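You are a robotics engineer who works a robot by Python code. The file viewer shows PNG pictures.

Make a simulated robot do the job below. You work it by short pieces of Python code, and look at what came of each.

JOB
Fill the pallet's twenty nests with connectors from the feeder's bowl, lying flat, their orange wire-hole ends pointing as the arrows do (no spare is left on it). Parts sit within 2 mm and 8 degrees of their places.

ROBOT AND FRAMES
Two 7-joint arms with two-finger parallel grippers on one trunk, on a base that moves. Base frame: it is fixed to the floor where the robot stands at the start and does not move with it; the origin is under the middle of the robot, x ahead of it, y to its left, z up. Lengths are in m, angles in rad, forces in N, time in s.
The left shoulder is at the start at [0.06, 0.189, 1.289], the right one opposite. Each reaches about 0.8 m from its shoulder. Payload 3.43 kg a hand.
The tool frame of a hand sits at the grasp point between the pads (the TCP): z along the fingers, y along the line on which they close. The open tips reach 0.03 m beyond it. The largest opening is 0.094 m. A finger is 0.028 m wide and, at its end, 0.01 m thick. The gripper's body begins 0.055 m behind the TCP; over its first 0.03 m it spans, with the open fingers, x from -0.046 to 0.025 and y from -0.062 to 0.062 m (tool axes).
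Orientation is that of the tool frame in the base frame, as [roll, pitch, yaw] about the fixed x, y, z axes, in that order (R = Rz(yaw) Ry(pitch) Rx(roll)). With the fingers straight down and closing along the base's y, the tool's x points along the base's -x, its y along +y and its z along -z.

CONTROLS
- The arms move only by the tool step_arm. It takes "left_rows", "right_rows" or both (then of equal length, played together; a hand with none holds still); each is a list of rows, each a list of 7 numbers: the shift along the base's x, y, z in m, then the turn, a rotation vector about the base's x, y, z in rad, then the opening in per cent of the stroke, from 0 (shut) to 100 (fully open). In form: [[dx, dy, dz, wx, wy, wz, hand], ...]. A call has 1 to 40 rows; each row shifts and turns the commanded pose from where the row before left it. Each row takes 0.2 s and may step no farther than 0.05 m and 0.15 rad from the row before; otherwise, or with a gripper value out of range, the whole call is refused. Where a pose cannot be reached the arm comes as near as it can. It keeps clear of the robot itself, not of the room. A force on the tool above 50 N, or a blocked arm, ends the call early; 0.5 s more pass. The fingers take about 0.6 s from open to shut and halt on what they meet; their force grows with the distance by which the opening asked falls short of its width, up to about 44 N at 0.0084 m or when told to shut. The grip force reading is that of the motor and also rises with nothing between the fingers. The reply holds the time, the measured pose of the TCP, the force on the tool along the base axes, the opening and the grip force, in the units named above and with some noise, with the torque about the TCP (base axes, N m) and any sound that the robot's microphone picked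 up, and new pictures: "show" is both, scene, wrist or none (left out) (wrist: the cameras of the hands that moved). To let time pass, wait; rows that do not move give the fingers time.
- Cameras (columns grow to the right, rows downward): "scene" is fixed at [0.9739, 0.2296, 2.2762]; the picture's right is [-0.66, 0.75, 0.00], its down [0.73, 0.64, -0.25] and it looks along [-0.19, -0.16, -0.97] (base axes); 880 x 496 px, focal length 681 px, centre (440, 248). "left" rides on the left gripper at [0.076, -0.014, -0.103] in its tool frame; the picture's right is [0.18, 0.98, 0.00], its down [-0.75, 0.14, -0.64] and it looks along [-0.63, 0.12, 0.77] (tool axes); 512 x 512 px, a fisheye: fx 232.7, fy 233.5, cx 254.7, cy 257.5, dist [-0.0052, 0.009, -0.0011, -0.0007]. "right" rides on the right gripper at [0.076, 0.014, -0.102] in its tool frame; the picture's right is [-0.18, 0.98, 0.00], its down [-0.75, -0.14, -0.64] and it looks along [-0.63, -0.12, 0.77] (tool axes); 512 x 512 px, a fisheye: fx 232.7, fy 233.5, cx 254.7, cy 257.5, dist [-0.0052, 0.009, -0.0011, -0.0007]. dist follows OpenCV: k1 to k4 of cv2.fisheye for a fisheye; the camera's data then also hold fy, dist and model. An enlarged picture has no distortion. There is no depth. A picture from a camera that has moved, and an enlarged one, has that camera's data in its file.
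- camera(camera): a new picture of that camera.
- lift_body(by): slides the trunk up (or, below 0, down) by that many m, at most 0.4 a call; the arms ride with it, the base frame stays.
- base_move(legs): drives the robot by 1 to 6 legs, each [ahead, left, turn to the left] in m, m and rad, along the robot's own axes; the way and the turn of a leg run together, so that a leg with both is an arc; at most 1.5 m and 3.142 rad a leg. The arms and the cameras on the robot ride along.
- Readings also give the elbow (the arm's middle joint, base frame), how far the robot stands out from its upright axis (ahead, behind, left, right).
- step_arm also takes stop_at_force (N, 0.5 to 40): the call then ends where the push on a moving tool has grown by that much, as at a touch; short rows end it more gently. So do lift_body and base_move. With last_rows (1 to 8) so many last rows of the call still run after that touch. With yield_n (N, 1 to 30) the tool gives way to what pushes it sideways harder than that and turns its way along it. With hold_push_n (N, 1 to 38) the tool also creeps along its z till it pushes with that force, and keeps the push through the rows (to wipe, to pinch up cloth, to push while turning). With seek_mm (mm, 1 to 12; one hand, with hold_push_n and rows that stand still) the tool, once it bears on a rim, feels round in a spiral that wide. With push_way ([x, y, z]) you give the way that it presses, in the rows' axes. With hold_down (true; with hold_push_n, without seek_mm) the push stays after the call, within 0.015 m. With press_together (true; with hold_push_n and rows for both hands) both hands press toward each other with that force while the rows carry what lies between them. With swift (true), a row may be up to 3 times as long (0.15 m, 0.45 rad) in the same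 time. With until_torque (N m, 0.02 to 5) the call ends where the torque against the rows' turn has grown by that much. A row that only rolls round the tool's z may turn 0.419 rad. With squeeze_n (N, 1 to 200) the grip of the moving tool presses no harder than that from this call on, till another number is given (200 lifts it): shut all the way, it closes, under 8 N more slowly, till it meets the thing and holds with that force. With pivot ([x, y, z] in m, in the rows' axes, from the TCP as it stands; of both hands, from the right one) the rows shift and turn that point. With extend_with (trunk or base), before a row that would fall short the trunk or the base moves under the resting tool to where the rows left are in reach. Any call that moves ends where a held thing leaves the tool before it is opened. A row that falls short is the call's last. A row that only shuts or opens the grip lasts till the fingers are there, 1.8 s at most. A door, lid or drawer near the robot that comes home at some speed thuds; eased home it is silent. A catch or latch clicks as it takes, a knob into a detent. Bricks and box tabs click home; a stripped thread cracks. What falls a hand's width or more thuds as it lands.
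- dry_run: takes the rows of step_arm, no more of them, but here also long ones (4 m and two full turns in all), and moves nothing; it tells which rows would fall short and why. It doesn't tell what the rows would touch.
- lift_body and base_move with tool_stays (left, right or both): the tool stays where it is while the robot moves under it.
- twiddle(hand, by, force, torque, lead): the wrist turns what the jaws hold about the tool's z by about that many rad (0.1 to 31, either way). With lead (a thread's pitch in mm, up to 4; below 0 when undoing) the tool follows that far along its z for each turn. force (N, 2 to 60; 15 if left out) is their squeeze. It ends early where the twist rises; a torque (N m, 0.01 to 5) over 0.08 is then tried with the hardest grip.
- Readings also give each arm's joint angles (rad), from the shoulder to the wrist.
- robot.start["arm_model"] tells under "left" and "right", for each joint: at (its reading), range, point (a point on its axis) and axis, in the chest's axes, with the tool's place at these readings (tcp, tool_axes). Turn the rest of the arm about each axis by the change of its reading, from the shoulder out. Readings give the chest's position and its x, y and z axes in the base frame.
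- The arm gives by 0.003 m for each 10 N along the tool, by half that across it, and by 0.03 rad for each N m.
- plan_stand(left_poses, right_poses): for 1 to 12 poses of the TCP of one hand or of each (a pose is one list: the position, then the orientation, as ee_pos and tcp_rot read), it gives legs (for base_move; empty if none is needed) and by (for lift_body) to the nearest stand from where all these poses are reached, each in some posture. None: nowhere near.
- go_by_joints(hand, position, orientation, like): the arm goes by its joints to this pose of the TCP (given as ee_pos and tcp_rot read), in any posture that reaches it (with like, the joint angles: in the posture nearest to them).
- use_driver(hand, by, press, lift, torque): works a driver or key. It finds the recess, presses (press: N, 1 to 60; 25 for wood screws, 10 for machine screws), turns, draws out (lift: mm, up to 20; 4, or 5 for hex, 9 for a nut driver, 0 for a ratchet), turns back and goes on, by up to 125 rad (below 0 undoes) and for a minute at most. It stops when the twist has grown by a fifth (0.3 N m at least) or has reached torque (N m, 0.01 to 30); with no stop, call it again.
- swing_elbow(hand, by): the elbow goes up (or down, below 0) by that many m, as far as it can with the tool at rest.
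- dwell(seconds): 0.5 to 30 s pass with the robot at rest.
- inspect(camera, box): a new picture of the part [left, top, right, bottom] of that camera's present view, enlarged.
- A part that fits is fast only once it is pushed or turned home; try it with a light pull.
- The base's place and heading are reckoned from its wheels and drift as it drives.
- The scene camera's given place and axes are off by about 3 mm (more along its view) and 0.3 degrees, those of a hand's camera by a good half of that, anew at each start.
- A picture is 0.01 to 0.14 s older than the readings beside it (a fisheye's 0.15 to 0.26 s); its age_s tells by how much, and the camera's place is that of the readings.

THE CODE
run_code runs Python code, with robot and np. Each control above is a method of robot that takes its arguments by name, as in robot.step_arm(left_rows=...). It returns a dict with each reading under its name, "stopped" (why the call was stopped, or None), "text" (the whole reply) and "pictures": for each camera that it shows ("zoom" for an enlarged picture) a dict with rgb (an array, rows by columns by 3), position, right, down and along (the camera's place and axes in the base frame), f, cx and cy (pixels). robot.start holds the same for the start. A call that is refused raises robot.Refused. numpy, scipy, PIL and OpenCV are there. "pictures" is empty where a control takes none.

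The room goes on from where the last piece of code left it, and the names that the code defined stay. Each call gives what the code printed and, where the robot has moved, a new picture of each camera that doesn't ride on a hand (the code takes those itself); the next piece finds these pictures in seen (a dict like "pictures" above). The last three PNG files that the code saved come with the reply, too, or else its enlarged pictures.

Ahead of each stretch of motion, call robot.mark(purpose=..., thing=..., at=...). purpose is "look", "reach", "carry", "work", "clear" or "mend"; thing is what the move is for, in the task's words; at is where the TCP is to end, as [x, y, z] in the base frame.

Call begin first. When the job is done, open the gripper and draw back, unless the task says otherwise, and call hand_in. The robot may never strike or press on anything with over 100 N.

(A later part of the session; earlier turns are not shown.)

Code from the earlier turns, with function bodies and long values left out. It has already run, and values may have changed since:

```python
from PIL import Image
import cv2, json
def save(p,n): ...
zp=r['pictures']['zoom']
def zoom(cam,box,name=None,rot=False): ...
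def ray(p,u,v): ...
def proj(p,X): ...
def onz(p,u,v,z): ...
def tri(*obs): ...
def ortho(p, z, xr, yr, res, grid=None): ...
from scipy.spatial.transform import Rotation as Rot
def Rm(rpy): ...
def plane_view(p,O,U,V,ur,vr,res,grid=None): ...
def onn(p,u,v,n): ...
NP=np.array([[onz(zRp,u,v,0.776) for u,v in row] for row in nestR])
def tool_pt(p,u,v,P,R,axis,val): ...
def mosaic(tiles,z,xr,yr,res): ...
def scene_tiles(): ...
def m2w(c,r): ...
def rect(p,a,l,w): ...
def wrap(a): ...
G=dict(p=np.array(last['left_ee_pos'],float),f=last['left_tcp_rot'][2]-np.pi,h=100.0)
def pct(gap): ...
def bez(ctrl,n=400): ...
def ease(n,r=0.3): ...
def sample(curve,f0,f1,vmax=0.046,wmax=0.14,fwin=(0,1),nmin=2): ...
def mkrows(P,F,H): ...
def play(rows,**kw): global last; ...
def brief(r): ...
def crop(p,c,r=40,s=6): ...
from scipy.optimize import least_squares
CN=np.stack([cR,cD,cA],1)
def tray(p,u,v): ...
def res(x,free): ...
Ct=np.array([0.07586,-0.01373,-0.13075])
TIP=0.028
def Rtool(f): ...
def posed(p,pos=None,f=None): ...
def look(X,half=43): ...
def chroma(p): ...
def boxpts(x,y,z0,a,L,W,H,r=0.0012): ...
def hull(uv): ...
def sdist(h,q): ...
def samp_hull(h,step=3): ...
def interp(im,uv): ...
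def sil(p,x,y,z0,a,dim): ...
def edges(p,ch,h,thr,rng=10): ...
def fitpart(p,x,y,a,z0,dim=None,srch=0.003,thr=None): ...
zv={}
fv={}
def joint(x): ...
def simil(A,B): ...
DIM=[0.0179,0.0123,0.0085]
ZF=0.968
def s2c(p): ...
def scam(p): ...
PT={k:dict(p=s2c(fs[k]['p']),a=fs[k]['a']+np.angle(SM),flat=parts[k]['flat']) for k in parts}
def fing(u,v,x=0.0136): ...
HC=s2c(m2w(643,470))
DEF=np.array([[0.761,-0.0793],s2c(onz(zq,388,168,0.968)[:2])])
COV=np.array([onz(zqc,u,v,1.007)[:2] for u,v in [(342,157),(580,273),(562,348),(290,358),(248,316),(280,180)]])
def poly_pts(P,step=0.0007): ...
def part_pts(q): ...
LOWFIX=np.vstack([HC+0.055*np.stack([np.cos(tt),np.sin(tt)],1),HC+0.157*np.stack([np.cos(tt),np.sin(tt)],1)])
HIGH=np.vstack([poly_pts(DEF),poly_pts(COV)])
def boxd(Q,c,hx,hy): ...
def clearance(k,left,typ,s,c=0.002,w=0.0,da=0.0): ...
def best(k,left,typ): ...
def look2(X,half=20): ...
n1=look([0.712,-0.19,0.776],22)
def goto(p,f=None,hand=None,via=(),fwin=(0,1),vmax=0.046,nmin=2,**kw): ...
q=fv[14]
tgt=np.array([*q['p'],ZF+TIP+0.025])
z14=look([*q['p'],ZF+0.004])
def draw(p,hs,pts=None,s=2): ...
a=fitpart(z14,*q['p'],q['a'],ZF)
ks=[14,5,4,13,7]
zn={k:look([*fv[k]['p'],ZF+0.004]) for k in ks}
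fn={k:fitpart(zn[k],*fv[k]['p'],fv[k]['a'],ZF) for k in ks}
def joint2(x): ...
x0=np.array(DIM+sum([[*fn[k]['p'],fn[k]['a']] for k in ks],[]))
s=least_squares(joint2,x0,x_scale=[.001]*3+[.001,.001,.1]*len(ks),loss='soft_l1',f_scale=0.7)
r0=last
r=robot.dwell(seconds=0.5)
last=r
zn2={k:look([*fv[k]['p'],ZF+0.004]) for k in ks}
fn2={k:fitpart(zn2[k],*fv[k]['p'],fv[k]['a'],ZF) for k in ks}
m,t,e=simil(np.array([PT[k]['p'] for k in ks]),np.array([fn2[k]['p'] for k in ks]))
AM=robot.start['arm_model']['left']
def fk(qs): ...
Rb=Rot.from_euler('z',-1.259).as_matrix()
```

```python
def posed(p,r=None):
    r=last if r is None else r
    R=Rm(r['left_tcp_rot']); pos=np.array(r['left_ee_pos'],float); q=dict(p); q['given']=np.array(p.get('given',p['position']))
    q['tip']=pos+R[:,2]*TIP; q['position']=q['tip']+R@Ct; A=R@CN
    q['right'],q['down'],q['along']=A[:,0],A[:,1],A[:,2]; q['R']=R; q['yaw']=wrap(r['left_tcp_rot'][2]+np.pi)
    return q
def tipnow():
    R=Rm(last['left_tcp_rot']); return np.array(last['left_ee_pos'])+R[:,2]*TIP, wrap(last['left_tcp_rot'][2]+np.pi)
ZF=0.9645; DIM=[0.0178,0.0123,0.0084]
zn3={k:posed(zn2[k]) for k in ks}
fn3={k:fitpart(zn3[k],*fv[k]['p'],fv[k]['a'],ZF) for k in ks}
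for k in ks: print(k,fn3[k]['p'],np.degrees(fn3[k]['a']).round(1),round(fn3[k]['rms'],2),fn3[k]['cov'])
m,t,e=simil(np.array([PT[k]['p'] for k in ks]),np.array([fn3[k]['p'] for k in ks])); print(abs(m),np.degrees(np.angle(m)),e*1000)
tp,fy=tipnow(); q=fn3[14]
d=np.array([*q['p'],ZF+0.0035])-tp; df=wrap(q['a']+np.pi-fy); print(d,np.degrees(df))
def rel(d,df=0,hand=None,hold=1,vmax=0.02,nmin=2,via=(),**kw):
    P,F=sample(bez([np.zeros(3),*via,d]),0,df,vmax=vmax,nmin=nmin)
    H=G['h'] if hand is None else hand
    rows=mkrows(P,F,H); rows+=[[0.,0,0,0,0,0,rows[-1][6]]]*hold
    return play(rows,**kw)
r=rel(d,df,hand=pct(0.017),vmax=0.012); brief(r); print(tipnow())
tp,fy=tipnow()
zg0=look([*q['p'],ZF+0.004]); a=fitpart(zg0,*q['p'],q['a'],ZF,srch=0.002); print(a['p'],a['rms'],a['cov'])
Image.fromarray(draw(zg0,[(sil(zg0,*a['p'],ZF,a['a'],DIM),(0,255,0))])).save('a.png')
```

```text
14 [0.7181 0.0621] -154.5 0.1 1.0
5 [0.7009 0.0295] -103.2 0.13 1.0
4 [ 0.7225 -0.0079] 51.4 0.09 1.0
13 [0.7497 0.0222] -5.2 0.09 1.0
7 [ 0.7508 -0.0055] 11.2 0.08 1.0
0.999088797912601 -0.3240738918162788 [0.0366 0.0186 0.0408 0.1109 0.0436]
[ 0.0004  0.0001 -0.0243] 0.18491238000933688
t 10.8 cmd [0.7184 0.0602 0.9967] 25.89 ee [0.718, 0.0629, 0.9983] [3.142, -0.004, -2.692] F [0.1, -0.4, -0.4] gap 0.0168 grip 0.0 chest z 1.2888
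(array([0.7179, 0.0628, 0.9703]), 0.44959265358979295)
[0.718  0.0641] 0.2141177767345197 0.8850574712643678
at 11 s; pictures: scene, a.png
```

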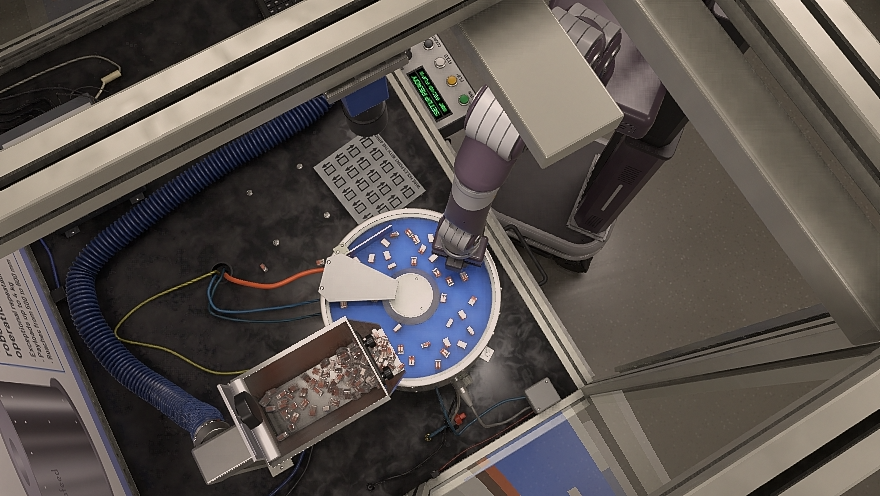

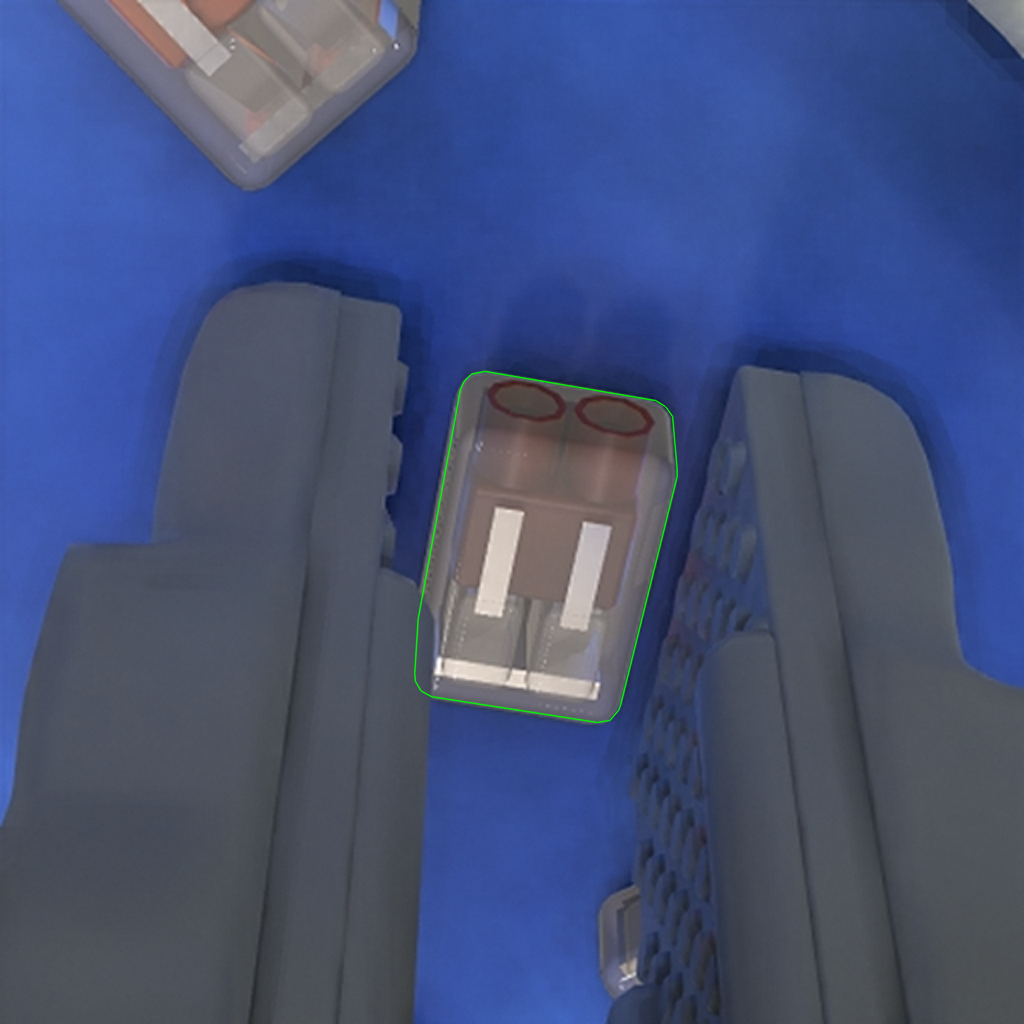

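```python
for k in PT:
    z=m*(PT[k]['p'][0]+1j*PT[k]['p'][1])+t; PT[k]['p']=np.array([z.real,z.imag]); PT[k]['a']+=np.angle(m)
def mapz(P):
    z=m*(P[...,0]+1j*P[...,1])+t; return np.stack([z.real,z.imag],-1)
HC=mapz(HC); LOWFIX=mapz(LOWFIX); HIGH=mapz(HIGH); DEF=mapz(DEF); COV=mapz(COV); PP={k:part_pts(q) for k,q in PT.items()}
def shifted(p,d,w=(0,0,0)):
    q=dict(p); Rw=Rot.from_rotvec(w).as_matrix(); q['tip']=p['tip']+d; q['R']=Rw@p['R']; q['position']=q['tip']+q['R']@Ct
    for k in('right','down','along'): q[k]=Rw@p[k]
    return q
def locate(ks,tilt=True):
    zz={k:look([*PT[k]['p'],ZF+0.004]) for k in ks}; ff={k:fitpart(zz[k],*PT[k]['p'],PT[k]['a'],ZF) for k in ks}
    ks=[k for k in ks if ff[k]['cov']>0.7]
    def rs(x):
        return np.concatenate([sdist(sil(shifted(zz[k],x[:3],x[3:]),*PT[k]['p'],ZF,PT[k]['a'],DIM),ff[k]['E']) for k in ks]+[x[3:5]/(0.001 if tilt else 1e-6)])
    s=least_squares(rs,np.zeros(6),x_scale=[.001]*3+[.005]*3,loss='soft_l1',f_scale=1.0)
    return s.x,np.std(s.fun),ks,zz
for tilt in (False,True):
    x,sd,kk,zz=locate([14,5,4,13,7,12],tilt); print(x*1000,sd,kk,'tip',zz[14]['tip']+x[:3])
print(zz[14]['given'],zz[14]['position'])
t_,R_,e_=fk(last['left_joint angles']); print(np.array(last['left_elbow'])+Rb@(t_-e_),last['left_joint angles'],last['chest position'])
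```

```text
[ 0.4403 -1.7671 -0.9773  0.     -0.      0.3372] 0.7500714440254217 [14, 5, 4, 13, 7, 12] tip [0.7183 0.0611 0.9693]
[ 0.4288 -1.784  -0.917   2.5477 -1.9868  0.8626] 0.751424740634531 [14, 5, 4, 13, 7, 12] tip [0.7183 0.0611 0.9694]
[0.6567 0.0183 1.1015] [0.656  0.0178 1.1014]
[0.7179 0.0598 0.9992] [1.388, 0.675, 0.374, 1.888, 0.003, 0.208, 0.318] [0.1805, 0.0177, 1.2888]
at 11 s; pictures: 086_zoom.png, 087_zoom.png, 088_zoom.png
```

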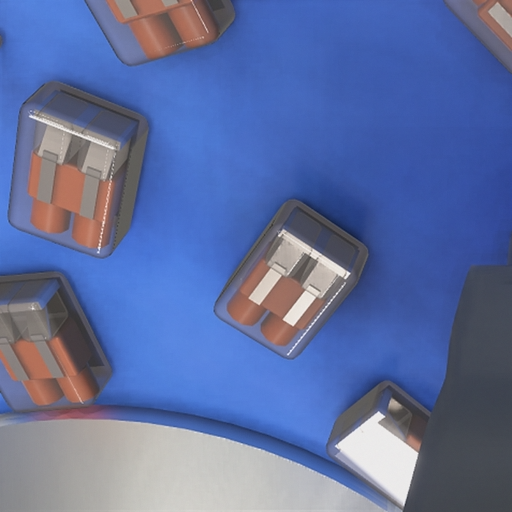

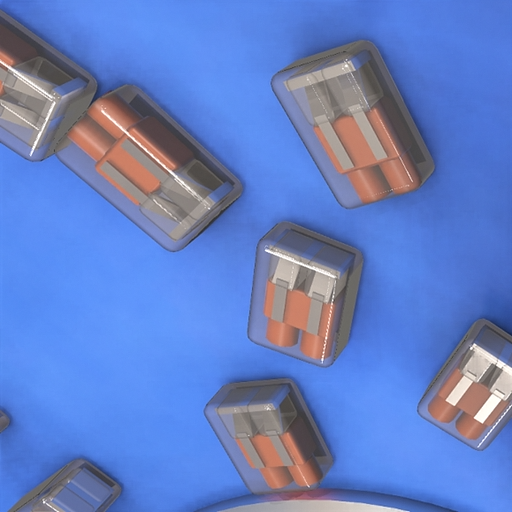

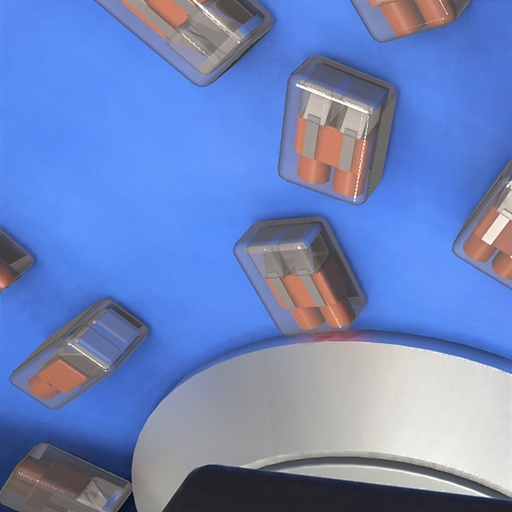

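```python
r=play([[-0.0002,0.0007,-0.0015,0,0,0,G['h']],[0,0,0,0,0,0,0]],squeeze_n=15); brief(r); print(r['text'][-300:])
tp,fy=tipnow()
x,sd,kk,zz=locate([5,4,13,7,12],False); print(x*1000,sd,kk,'tip',zz[5]['tip']+x[:3])
zh=look(tp); zh=shifted(zh,x[:3],x[3:])
a=fitpart(zh,*zh['tip'][:2],PT[14]['a'],ZF,srch=0.002); print(a['p'],a['rms'],a['cov'],zh['R'].T@(np.array([*a['p'],ZF])-zh['tip']))
Image.fromarray(draw(zh,[(sil(zh,*a['p'],ZF,a['a'],DIM),(0,255,0))])).save('a.png')
```

```text
t 11.8 cmd [0.7182 0.0609 0.9952] 25.89 ee [0.7182, 0.0614, 0.9966] [3.136, 0.001, -2.693] F [0.4, 0.1, -0.4] gap 0.0116 grip 18.6 chest z 1.2888
ut the tool's z of: [3.316, -2.618]
trunk travel left (down, up): [-0.861, 0.129]
robot x, y, heading: [0.1769, 0.0166, -1.258]
stands out: [0.361, 0.264, 0.575, 0.261]
chest position: [0.1805, 0.0178, 1.2888]
chest axes: [[0.3073, -0.9516, -0.0002], [0.9516, 0.3073, -0.0012], [0.0013, 0.0002, 1.0]]
[-0.0249  1.4071 -0.2561  0.     -0.      1.2325] 0.6742883788850687 [5, 4, 13, 7, 12] tip [0.7181 0.063  0.9683]
[0.7179 0.0643] 0.2459317504449919 0.4689265536723164 [-0.0004  0.0013  0.0039]
at 12 s; pictures: scene, a.png
```

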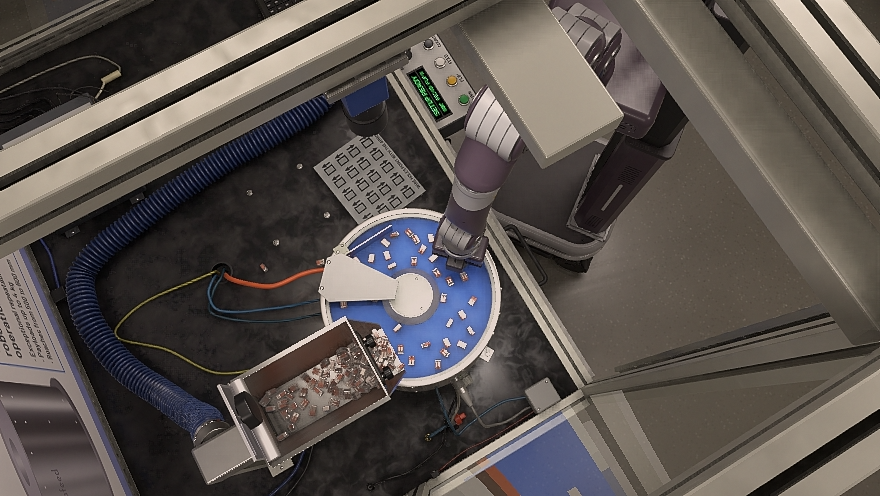

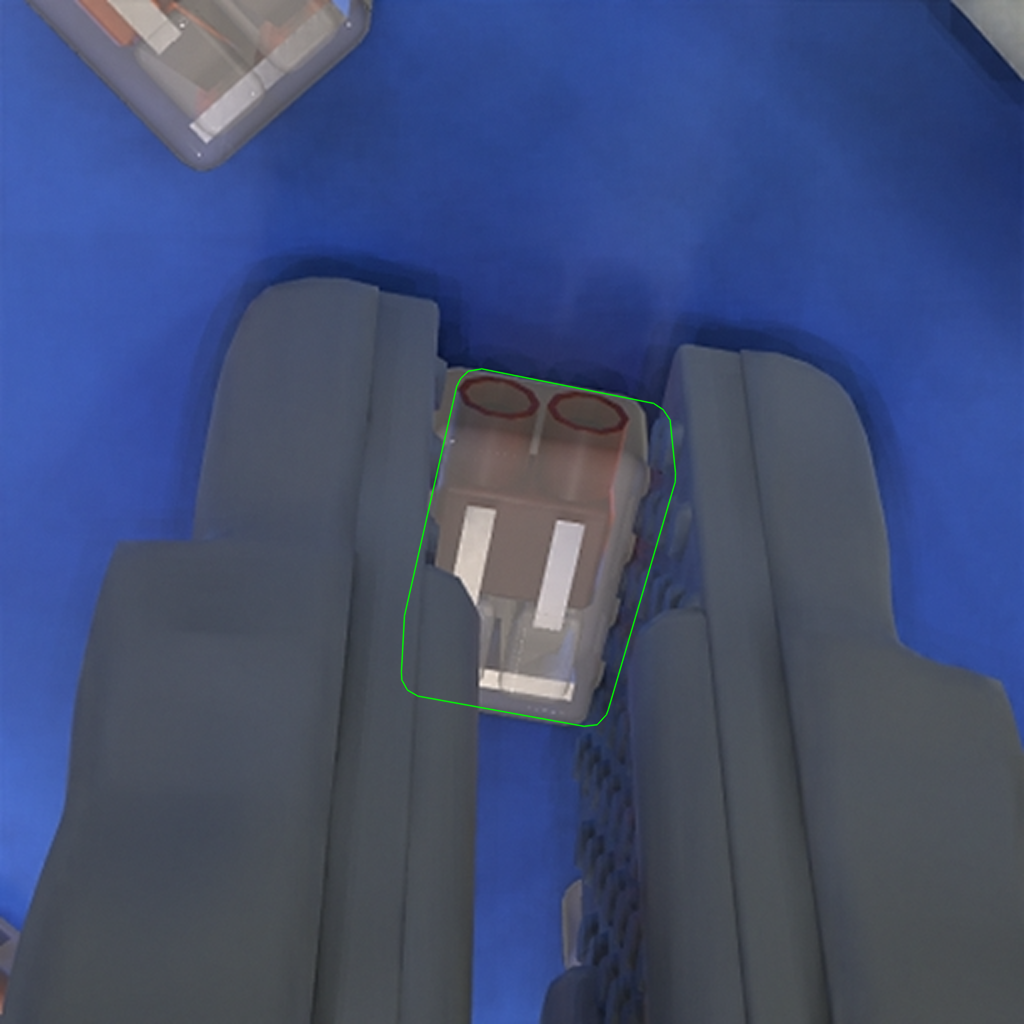

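```python
hold=dict(k=14,x=-0.0004,drop=0.0039,typ='side')
A=onz(n1,590/1.5,335/1.5,0.775); B=onz(n1,452/1.5,685/1.5,0.775); C=onz(n1,380/1.5,107/1.5,0.775); print(A,B,C,tri((n1,590/1.5,335/1.5),(scam(zp),546,340)))
off=A[:2]-NP[1,4,:2]+[0,0.002]; print(off)
NE=NP[...,:2]+off; FP=np.radians(-10.3)
def carry_curve(p0,p1,ztop=1.035):
    # up out of the bowl, over the rim, then down beside it
    a=np.array([p0[0],p0[1],ztop+0.05]); b=np.array([p0[0]*.5+p1[0]*.5,p0[1]*.5+p1[1]*.5,ztop+0.07]); c=np.array([p1[0]-0.01,min(p1[1],-0.25)-0.02,ztop+0.08]); d=np.array([p1[0]-0.005,min(p1[1],-0.24),0.93])
    return bez([p0,a,b,c,d,p1])
def curve_clear(P):
    # least clearance of the fingers (3 cm round) and the body (7 cm round, from 5.5 cm above the TCP) from the bowl's rim and fittings
    r_=np.linalg.norm(P[:,:2]-HC,axis=1); zt=P[:,2]-TIP-0.004
    ring=(r_>0.13)&(r_<0.175+0.035); a=(zt[ring]-0.992).min() if ring.any() else 1
    dh=np.array([np.linalg.norm(HIGH-p[:2],axis=1).min() for p in P]); m_=dh<0.035; b=(zt[m_]-1.005).min() if m_.any() else 1
    low=(zt+0.085<1.0); c=(r_[low]-0.175).min() if low.any() else 1
    return np.round([a,b,c],3)
tgt=np.array([*NE[0,2],0.772+TIP+0.04])
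cv_=carry_curve(G['p'],tgt); P,F=sample(cv_,G['f'],FP,fwin=(0.05,0.9)); print(len(P)-1,curve_clear(cv_)); print(P)
```

```text
[ 0.6773 -0.1678  0.775 ] [ 0.7483 -0.1796  0.775 ] [ 0.6719 -0.2074  0.775 ] (array([ 0.6768, -0.1652,  0.7816]), [0.0002, 0.0002])
[0.0063 0.0071]
16 [0.03  1.    0.173]
[[ 0.7182  0.0609  0.9952]
 [ 0.718   0.06    1.0056]
 [ 0.7162  0.0543  1.0228]
 [ 0.7113  0.0385  1.0427]
 [ 0.7028  0.0111  1.0603]
 [ 0.691  -0.0267  1.0729]
 [ 0.678  -0.0683  1.078 ]
 [ 0.6649 -0.1101  1.0754]
 [ 0.6522 -0.1504  1.0639]
 [ 0.6407 -0.1865  1.042 ]
 [ 0.6317 -0.2141  1.0094]
 [ 0.6263 -0.2309  0.9693]
 [ 0.6241 -0.2379  0.9284]
 [ 0.6239 -0.2392  0.8947]
 [ 0.6246 -0.2385  0.8687]
 [ 0.6254 -0.2376  0.8505]
 [ 0.6259 -0.2372  0.84  ]]
at 12 s; pictures: none, as the robot has not moved
```

```python
robot.mark(purpose='carry',thing='connector to its nest in the pallet',at=[float(tgt[0]),float(tgt[1]),0.804])
rows=mkrows(P,F,0.0)+[[0.,0,0,0,0,0,0]]
r=play(rows); brief(r)
Lp=posed(robot.camera(camera='left')['pictures']['left'])
Image.fromarray(Lp['rgb']).resize((1024,1024),Image.LANCZOS).save('a.png')
tp,fy=tipnow()
zn_=look([*NE[0,2],0.773]); Image.fromarray(draw(zn_,[])).save('b.png')
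Image.fromarray(ortho(Lp,0.772,(0.56,0.79),(-0.38,-0.11),0.0003,0.05)).save('c.png')
```

```text
t 15.6 cmd [ 0.6259 -0.2372  0.84  ] -10.3 ee [0.6272, -0.2347, 0.8403] [3.138, -0.001, 2.965] F [0.4, 1.4, -0.2] gap 0.0116 grip 19.1 chest z 1.2889
at 16 s; pictures: scene, a.png, b.png, c.png
```

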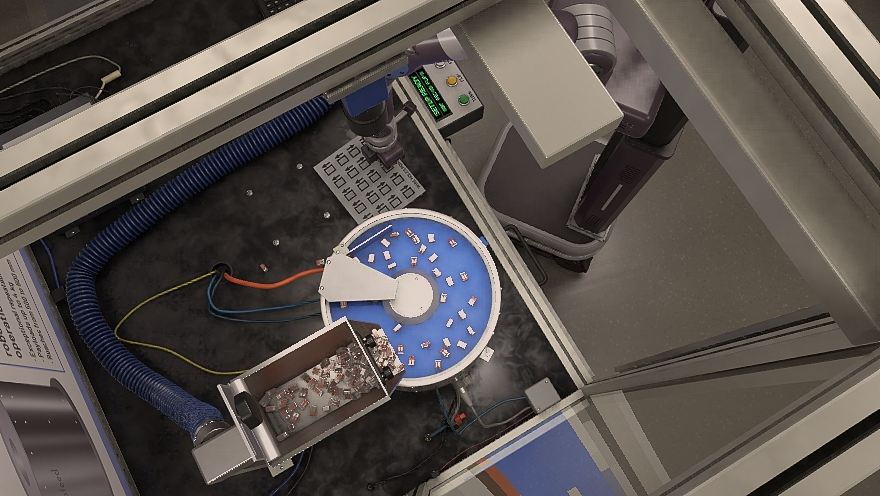

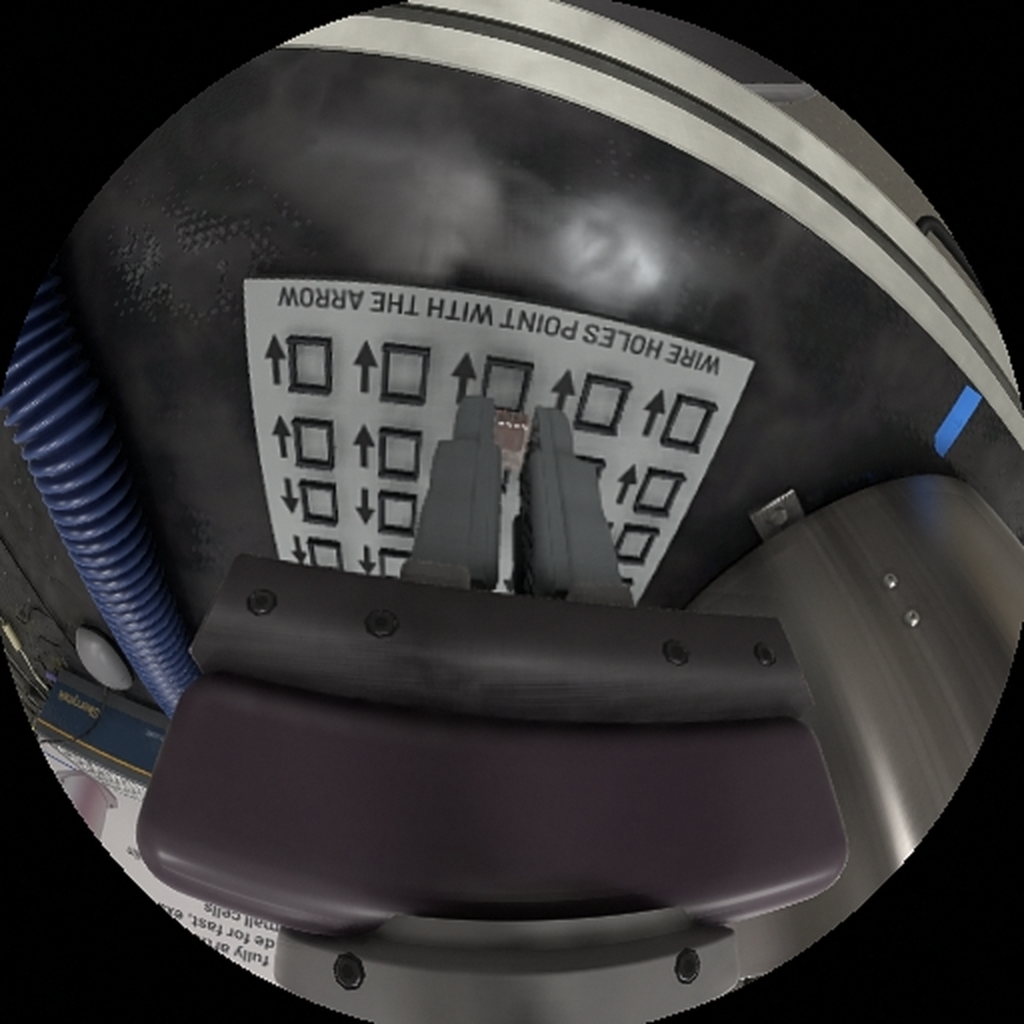

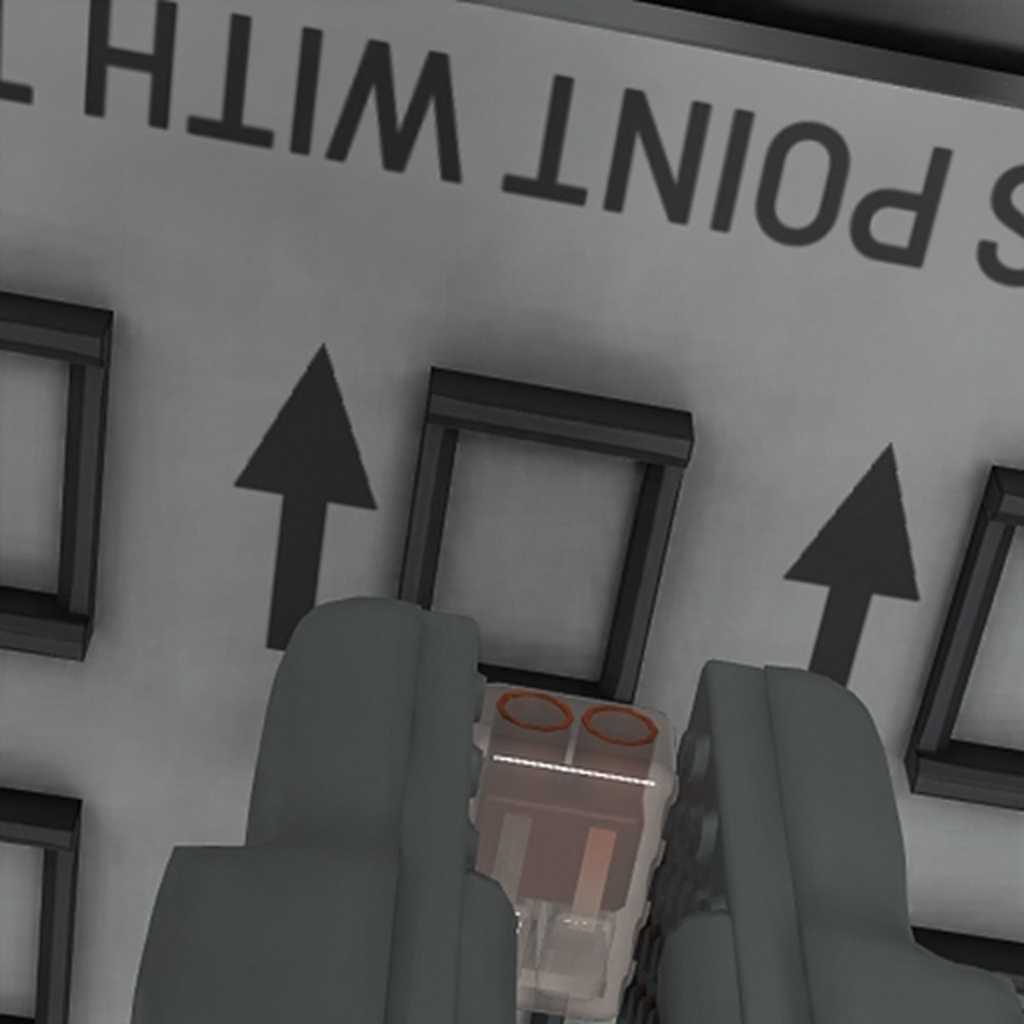

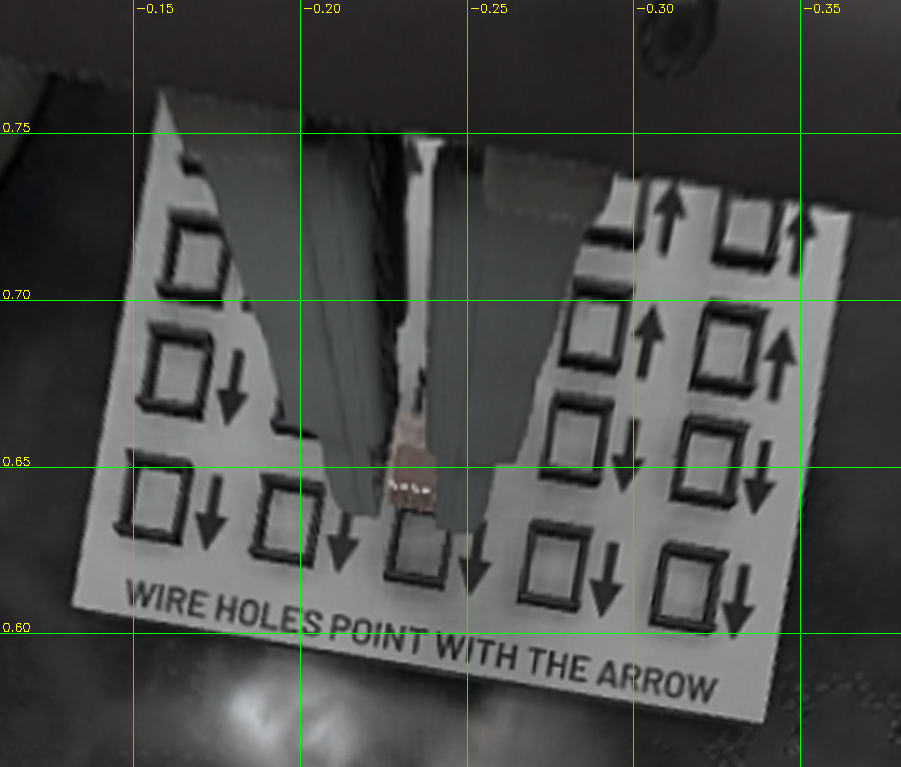

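```python
ZP=0.772
eu=np.array([np.cos(FP),np.sin(FP)]); ev=np.array([-eu[1],eu[0]])
def uvof(u,v,z=ZP):
    X=onz(zn_,u/2,v/2,z)[:2]-NE[0,2]; return np.round([X@eu*1e3,X@ev*1e3],2)
for nm,q in dict(o1=(433,367),o2=(692,413),il=(457,432),il2=(432,608),ir=(643,464),ifar=(601,682),tip=(323,343),h1=(234,485),h2=(378,509),s1=(283,493),s2=(328,501),s3=(267,648),tip3=(891,442)).items(): print(nm,uvof(*q))
zc_=look([*NE[0,1],0.773],25); zd_=look([*NE[1,0],0.773],25)
Image.fromarray(np.hstack([(255*(z['rgb']/255.)**0.5).astype(np.uint8) for z in (zc_,zd_)])).resize((1600,800),Image.LANCZOS).save('a.png')
Image.fromarray(ortho(look([*NE[1,0]+[0.02,0.02],0.773],55),ZP,(0.63,0.73),(-0.36,-0.26),0.0001,0.01)).save('b.png')
```

```text
o1 [-11.49  -7.54]
o2 [-11.66  10.75]
il [-7.27 -5.17]
il2 [ 6.13 -4.83]
ir [-7.43  8.15]
ifar [9.66 8.58]
tip [-11.72 -15.21]
h1 [ -0.52 -20.14]
h2 [-0.66 -9.82]
s1 [ -0.58 -16.64]
s2 [ -0.59 -13.41]
s3 [ 11.56 -16.4 ]
tip3 [-12.24  24.99]
at 16 s; pictures: a.png, b.png
```

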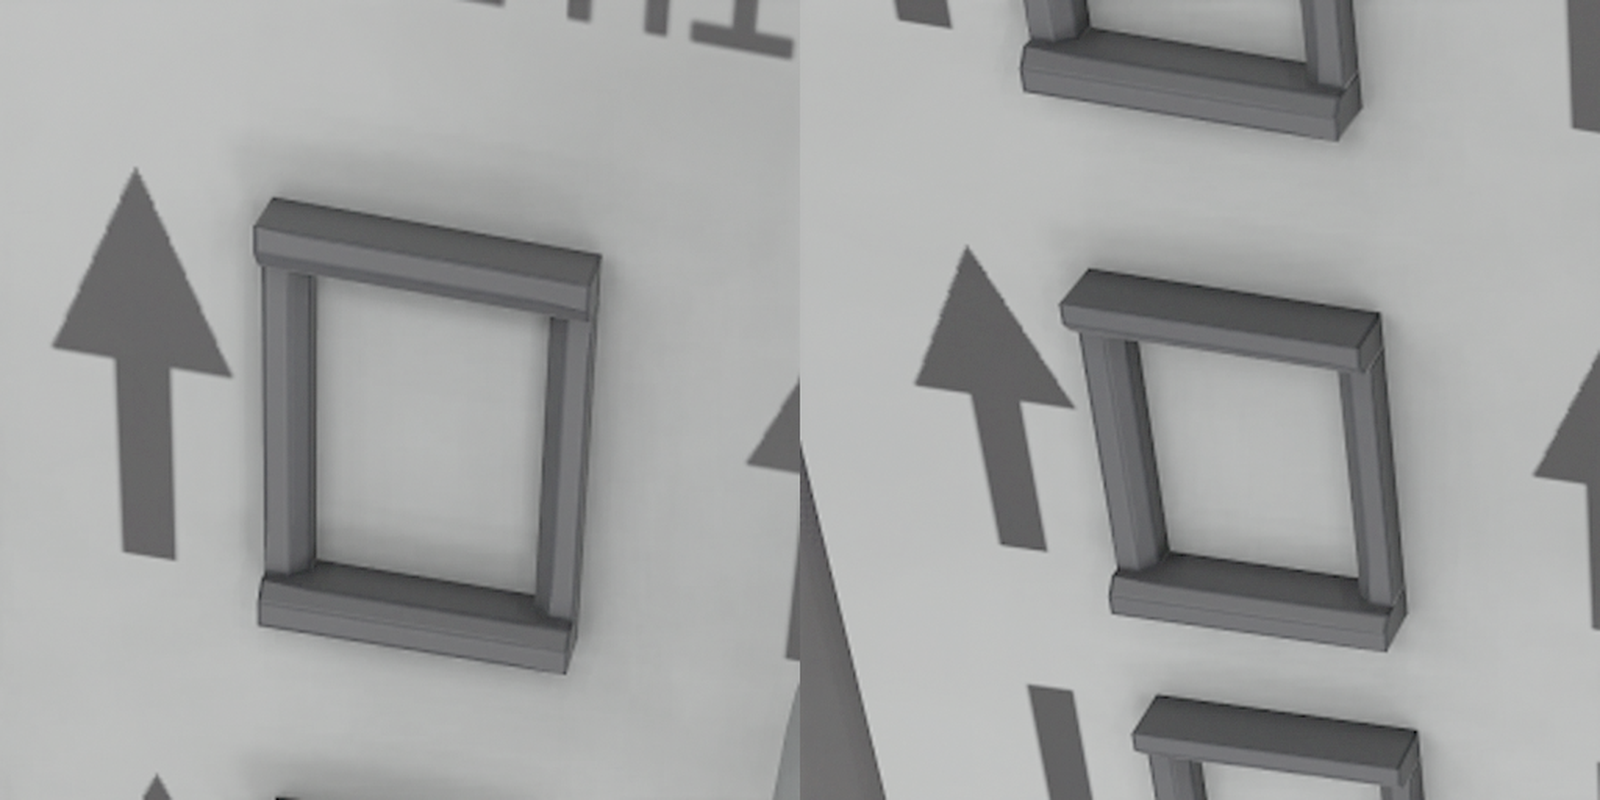

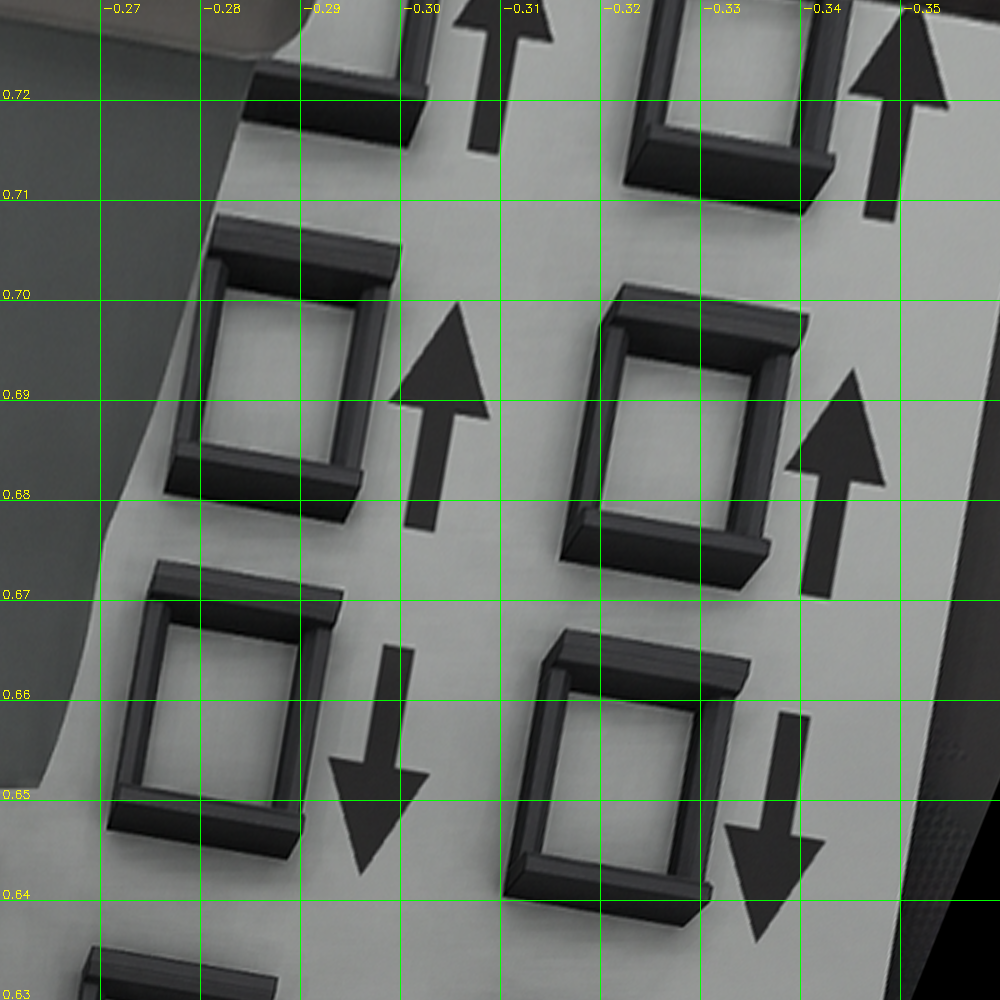

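```python
PM=dict(a=9.3,b=6.65,t=2.5,he=4.5,hs=3.5,c=1.2,pv=40.0,u1=37.9,u2=72.0,u3=109.9,av=-16.7,au=0.0,al=11.6,ahw=5.15,asw=1.6,ab=0.5)
PPOSE=np.array([*(NE[0,2]+0.0016*ev),ZP,np.radians(-10.9)])   # nest (0,2), plate top, yaw
def nest_uv(i,j,M=None):
    M=PM if M is None else M; return np.array([[0,M['u1'],M['u2'],M['u3']][i],(j-2)*M['pv']])
def p2w(Q,pose):
    c,s=np.cos(pose[3]),np.sin(pose[3]); Q=np.asarray(Q,float)*1e-3
    return np.stack([pose[0]+c*Q[...,0]-s*Q[...,1],pose[1]+s*Q[...,0]+c*Q[...,1],pose[2]+Q[...,2]],-1)
def nest_w(i,j,pose=None): return p2w([*nest_uv(i,j),0],PPOSE if pose is None else pose)
def nest_shapes(i,j,M):
    o=np.array([*nest_uv(i,j,M),0]); a,b,t,c=M['a'],M['b'],M['t'],M['c']; S=[]
    for sg in(1,-1):
        h=M['he']; S.append(np.array([[sg*x,y,z] for x,z in((a,0),(a+t,0),(a+t,h),(a+c,h),(a,h-c*1.5)) for y in(-b-t,b+t)])+o)
        h=M['hs']; S.append(np.array([[x,sg*y,z] for y,z in((b,0),(b+t,0),(b+t,h),(b+c,h),(b,h-c*1.5)) for x in(-a-t+.3,a+t-.3)])+o)
    d=-1 if i<2 else 1; A=o+[d*M['au'],M['av'],0]
    S.append(np.array([[d*M['al'],0,0],[d*M['ab'],M['ahw'],0],[d*M['ab'],-M['ahw'],0]])+A)
    S.append(np.array([[d*3,M['asw'],0],[d*3,-M['asw'],0],[-d*M['al'],M['asw'],0],[-d*M['al'],-M['asw'],0]])+A)
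    return S
def grip_hulls(p,gap):
    H=[]; g=gap/2
    def bx(x,y,z): return hull(proj(p,p['tip']+np.array([[i,j,k] for i in x for j in y for k in z])@p['R'].T))
    for sg in(1,-1):
        H.append(bx((-.0145,.0145),(sg*(g-.0005),sg*(g+.0115)),(0.0005,-.03))); H.append(bx((-.0145,.0145),(sg*(g-.0025),sg*(g+.016)),(-.027,-.085)))
    H.append(bx((-.02,.0265),(-.05,.05),(-.085,-.095)))
    return H
placed={}
def occluders(p,gap,held=None,pose=None):
    H=grip_hulls(p,gap) if gap is not None else []
    if held is not None: H.append(hull(proj(p,held_pts(p,held))))
    for (i,j) in placed:
        c=nest_w(i,j,pose); H.append(sil(p,c[0],c[1],c[2],(PPOSE if pose is None else pose)[3],[DIM[0]+.001,DIM[1]+.001,DIM[2]+.001]))
    return H
def held_pts(p,h):
    B=boxpts(h['x'],h.get('y',0),0,h.get('yaw',0)+(0 if h['typ']=='side' else np.pi/2),*DIM); B[:,2]=h['drop']-B[:,2]
    return p['tip']+B@p['R'].T
def pal_edges(p,pose,M,occ,rng_mm,nests=None):
    g=cv2.GaussianBlur(p['rgb'].astype(np.float32).mean(2),(0,0),0.7); out=[]; Hh,Ww=g.shape
    for i in range(4):
        for j in range(5):
            if nests is not None and (i,j) not in nests: continue
            c=proj(p,nest_w(i,j,pose))
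            if not(-60<c[0]<Ww+60 and -60<c[1]<Hh+60): continue
            sc=np.linalg.norm(proj(p,p2w([*nest_uv(i,j)+[0,1],0],pose))-c)
            hs=[hull(proj(p,p2w(S,pose))) for S in nest_shapes(i,j,M)]
            for k,h in enumerate(hs):
                P,N=samp_hull(h,max(2.5,sc*0.8)); ok=(P>6).all(1)&(P<[Ww-7,Hh-7]).all(1)
                for k2,h2 in enumerate(hs):
                    if k2!=k: ok&=sdist(h2,P)>0.5*sc
                for h2 in occ: ok&=sdist(h2,P)>(rng_mm+0.3)*sc
                P,N=P[ok],N[ok]
                if not len(P): continue
                t=np.arange(-rng_mm*sc-1,rng_mm*sc+1.01,0.5); v=interp(g,P[:,None]+t[None,:,None]*N[:,None]); d=v[:,2:]-v[:,:-2]; d[(v[:,2:]<0)|(v[:,:-2]<0)]=0
                jj=d.argmax(1); ii=np.arange(len(P)); good=(jj>0)&(jj<d.shape[1]-1)&(d[ii,jj]>7); jj=np.clip(jj,1,d.shape[1]-2)
                den=d[ii,jj-1]-2*d[ii,jj]+d[ii,jj+1]; sub=0.5*(d[ii,jj-1]-d[ii,jj+1])/np.where(np.abs(den)>1e-6,den,-1)
                E=P+(t[jj+1]+0.5*np.clip(sub,-1,1))[:,None]*N
                if good.any(): out.append((i,j,k,E[good],sc))
    return out
def pal_res(p,pose,M,ed):
    R=[]; cache={}
    for i,j,k,E,sc in ed:
        if (i,j) not in cache: cache[i,j]=nest_shapes(i,j,M)
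        R.append(sdist(hull(proj(p,p2w(cache[i,j][k],pose))),E)/sc)
    return np.concatenate(R)
def pal_draw(p,pose,held=None,s=2):
    hs=[(hull(proj(p,p2w(S,pose))),(0,255,0)) for i in range(4) for j in range(5) for S in nest_shapes(i,j,PM) if np.linalg.norm(nest_w(i,j,pose)-p['tip'])<0.12]
    if held: hs.append((hull(proj(p,held_pts(p,held))),(255,255,0)))
    return draw(p,hs,s=s)
views=[look(nest_w(0,2)),look((nest_w(0,0)+nest_w(1,1))/2,50),look((nest_w(0,4)+nest_w(1,3))/2,50),look((nest_w(2,0)+nest_w(2,1))/2,50),look(nest_w(1,4),45)]
pose=PPOSE.copy(); keys=[k for k in PM if k not in('pv',)]
for rng,free in ((2.0,False),(1.0,True),(0.6,True),(0.4,True)):
    eds=[pal_edges(v,pose,PM,occluders(v,0.0116,hold),rng) for v in views]
    def rs(x):
        M=dict(PM); 
        if free: M.update(zip(keys,x[6:]))
        return np.concatenate([pal_res(shifted(v,0,(x[4],x[5],0)),x[:4],M,e) for v,e in zip(views,eds)])
    x0=np.array([*pose,0,0]+([PM[k] for k in keys] if free else []))
    s=least_squares(rs,x0,x_scale=[.001]*3+[.01]*3+([1]*len(keys) if free else []),loss='soft_l1',f_scale=0.08,max_nfev=12)
    pose=s.x[:4]
    if free: PM.update(zip(keys,s.x[6:]))
    print(pose,np.degrees(pose[3]),s.x[4:6],np.std(s.fun).round(3),len(s.fun))
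print({k:round(float(v),2) for k,v in PM.items()})
Image.fromarray(pal_draw(shifted(views[0],0,(*s.x[4:6],0)),pose,hold)).save('a.png'); Image.fromarray(pal_draw(shifted(views[1],0,(*s.x[4:6],0)),pose)).save('b.png')
```

```text
[ 0.6263 -0.2358  0.7725 -0.1686] -9.658943671177866 [-0.0008 -0.0002] 0.309 3305
[ 0.6262 -0.2357  0.7727 -0.1681] -9.631848095831128 [-0.0003 -0.0021] 0.042 3618
[ 0.6263 -0.2357  0.7727 -0.1681] -9.63060706739244 [-0.0003 -0.0021] 0.043 3704
[ 0.6263 -0.2357  0.7727 -0.1681] -9.630618299883098 [-0.0003 -0.0022] 0.043 3712
{'a': 9.37, 'b': 6.62, 't': 2.54, 'he': 4.79, 'hs': 2.78, 'c': 0.75, 'pv': 40.0, 'u1': 37.99, 'u2': 71.92, 'u3': 109.85, 'av': -16.53, 'au': 0.67, 'al': 11.65, 'ahw': 5.13, 'asw': 1.59, 'ab': 0.35}
at 16 s; pictures: a.png, b.png
```

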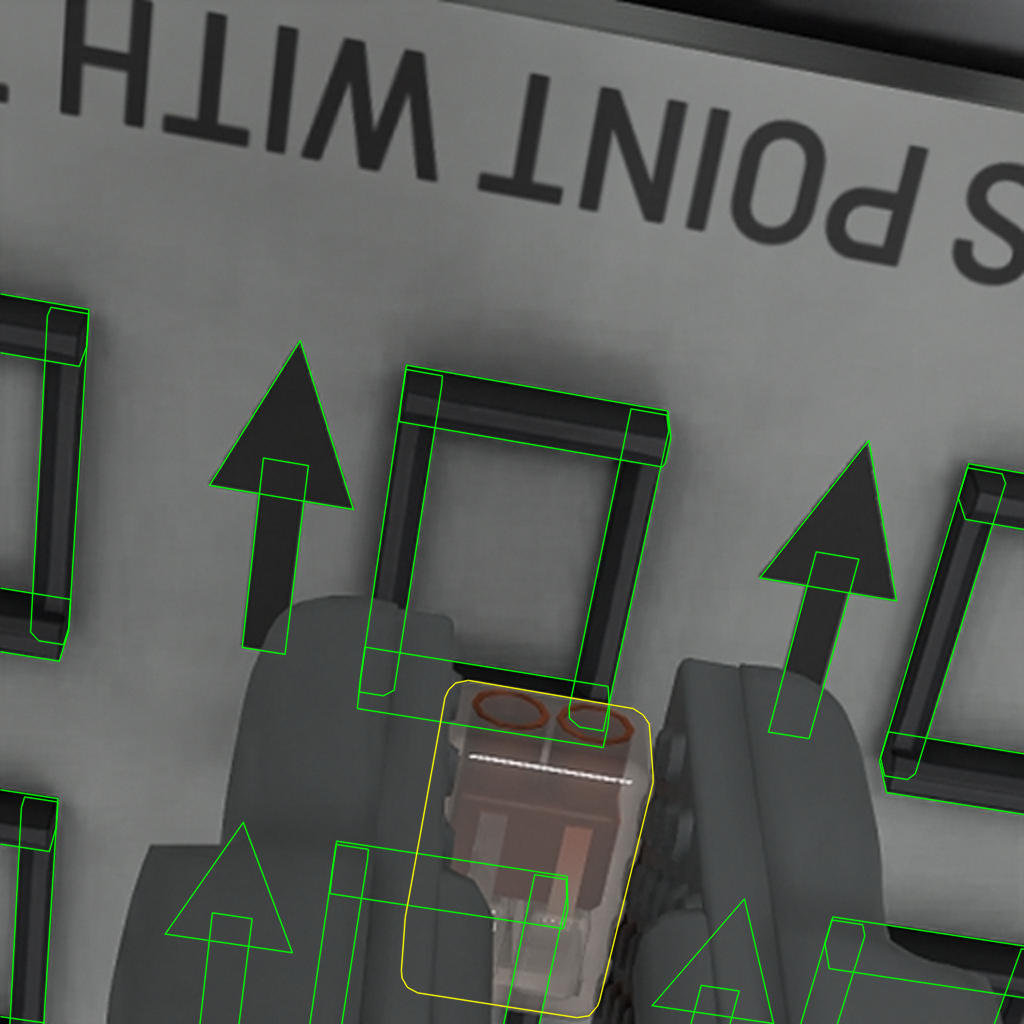

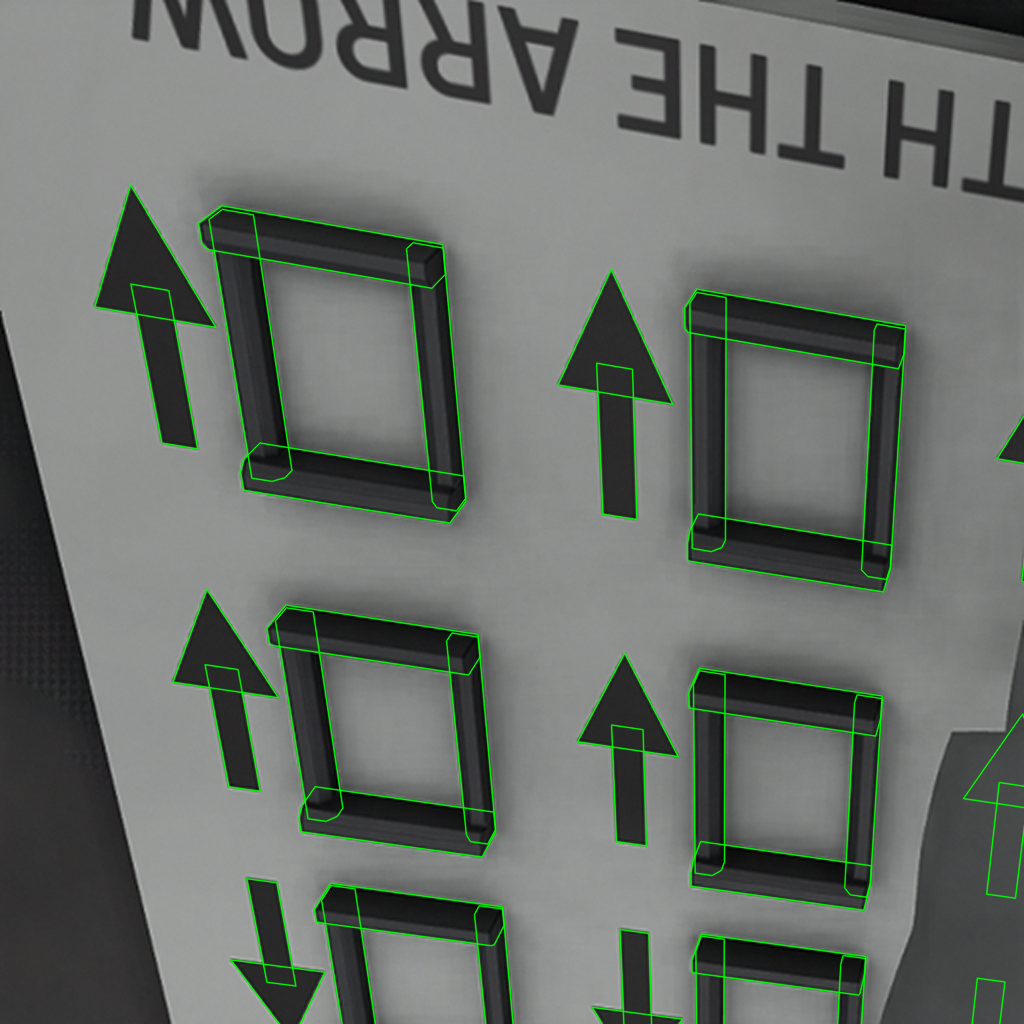

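```python
PPOSE=pose.copy(); PM.update(u1=38.0,u2=72.0,u3=110.0)
def pal_locate(i,j,held=None,gap=None,rngs=(2.2,1.0,0.5),verbose=True):
    global PPOSE
    gap=last['left_finger_gap'] if gap is None else gap
    tp,fy=tipnow(); c=np.array([tp[0],tp[1],PPOSE[2]]); e=np.array([np.cos(fy),np.sin(fy),0]); n=np.array([-e[1],e[0],0])
    vs=[look(c-0.012*e,50),look(c+0.045*n,52),look(c-0.045*n,52)]
    x=np.array([*PPOSE,0,0])
    for rng in rngs:
        eds=[pal_edges(shifted(v,0,(x[4],x[5],0)),x[:4],PM,occluders(v,gap,held,x[:4]),rng) for v in vs]
        def rs(x): return np.concatenate([pal_res(shifted(v,0,(x[4],x[5],0)),x[:4],PM,e) for v,e in zip(vs,eds) if e]+[x[4:6]*30])
        s=least_squares(rs,x,x_scale=[.001]*3+[.01]*3,loss='soft_l1',f_scale=0.1,max_nfev=8); x=s.x
    v=shifted(vs[0],0,(x[4],x[5],0)); pose=x[:4]; PPOSE=pose.copy()
    pt=v['tip']+(v['R']@np.array([held['x'],held.get('y',0),held['drop']]) if held else 0)
    d=nest_w(i,j,pose)-pt; yaw=np.arctan2(-v['R'][1,0],-v['R'][0,0]); dy=(pose[3]-yaw+np.pi/4)%(np.pi/2)-np.pi/4
    if held: dy+=held.get('yaw',0)
    U=np.array([np.cos(pose[3]),np.sin(pose[3])]); V=np.array([-U[1],U[0]])
    if verbose: print('nest',(i,j),'du %.2f dv %.2f | part above floor %.2f tips %.2f | dyaw %.2f | rms %.3f n %d'%(d[:2]@U*1e3,d[:2]@V*1e3,-d[2]*1e3,(v['tip'][2]-pose[2])*1e3,np.degrees(dy),np.std(s.fun),len(s.fun)),'pose',pose,'tilt',v['R'][:2,2])
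    return dict(d=d,dyaw=dy,tiph=v['tip'][2]-pose[2],view=v,pose=pose,rms=np.std(s.fun),n=len(s.fun))
o=pal_locate(0,2,hold,rngs=(0.6,0.5))
d=o['d']+[0,0,0.008]; print(d)
r=rel(d,o['dyaw'],vmax=0.014); brief(r)
o=pal_locate(0,2,hold)
Image.fromarray(pal_draw(o['view'],o['pose'],hold)).save('a.png')
```

```text
nest (0, 2) du -1.12 dv -1.31 | part above floor 35.82 tips 39.71 | dyaw 0.49 | rms 0.038 n 2016 pose [ 0.6263 -0.2358  0.7726 -0.168 ] tilt [0.0019 0.0039]
[-0.0013 -0.0011 -0.0278]
t 16.4 cmd [ 0.6246 -0.2383  0.8122] -9.81 ee [0.6244, -0.2375, 0.8124] [3.139, -0.001, 2.965] F [-0.2, -0.4, 0.3] gap 0.0116 grip 18.2 chest z 1.289
nest (0, 2) du 0.70 dv 1.28 | part above floor 7.04 tips 10.94 | dyaw 0.44 | rms 0.038 n 1343 pose [ 0.6257 -0.2363  0.7735 -0.1689] tilt [0.0023 0.0044]
at 16 s; pictures: scene, a.png
```

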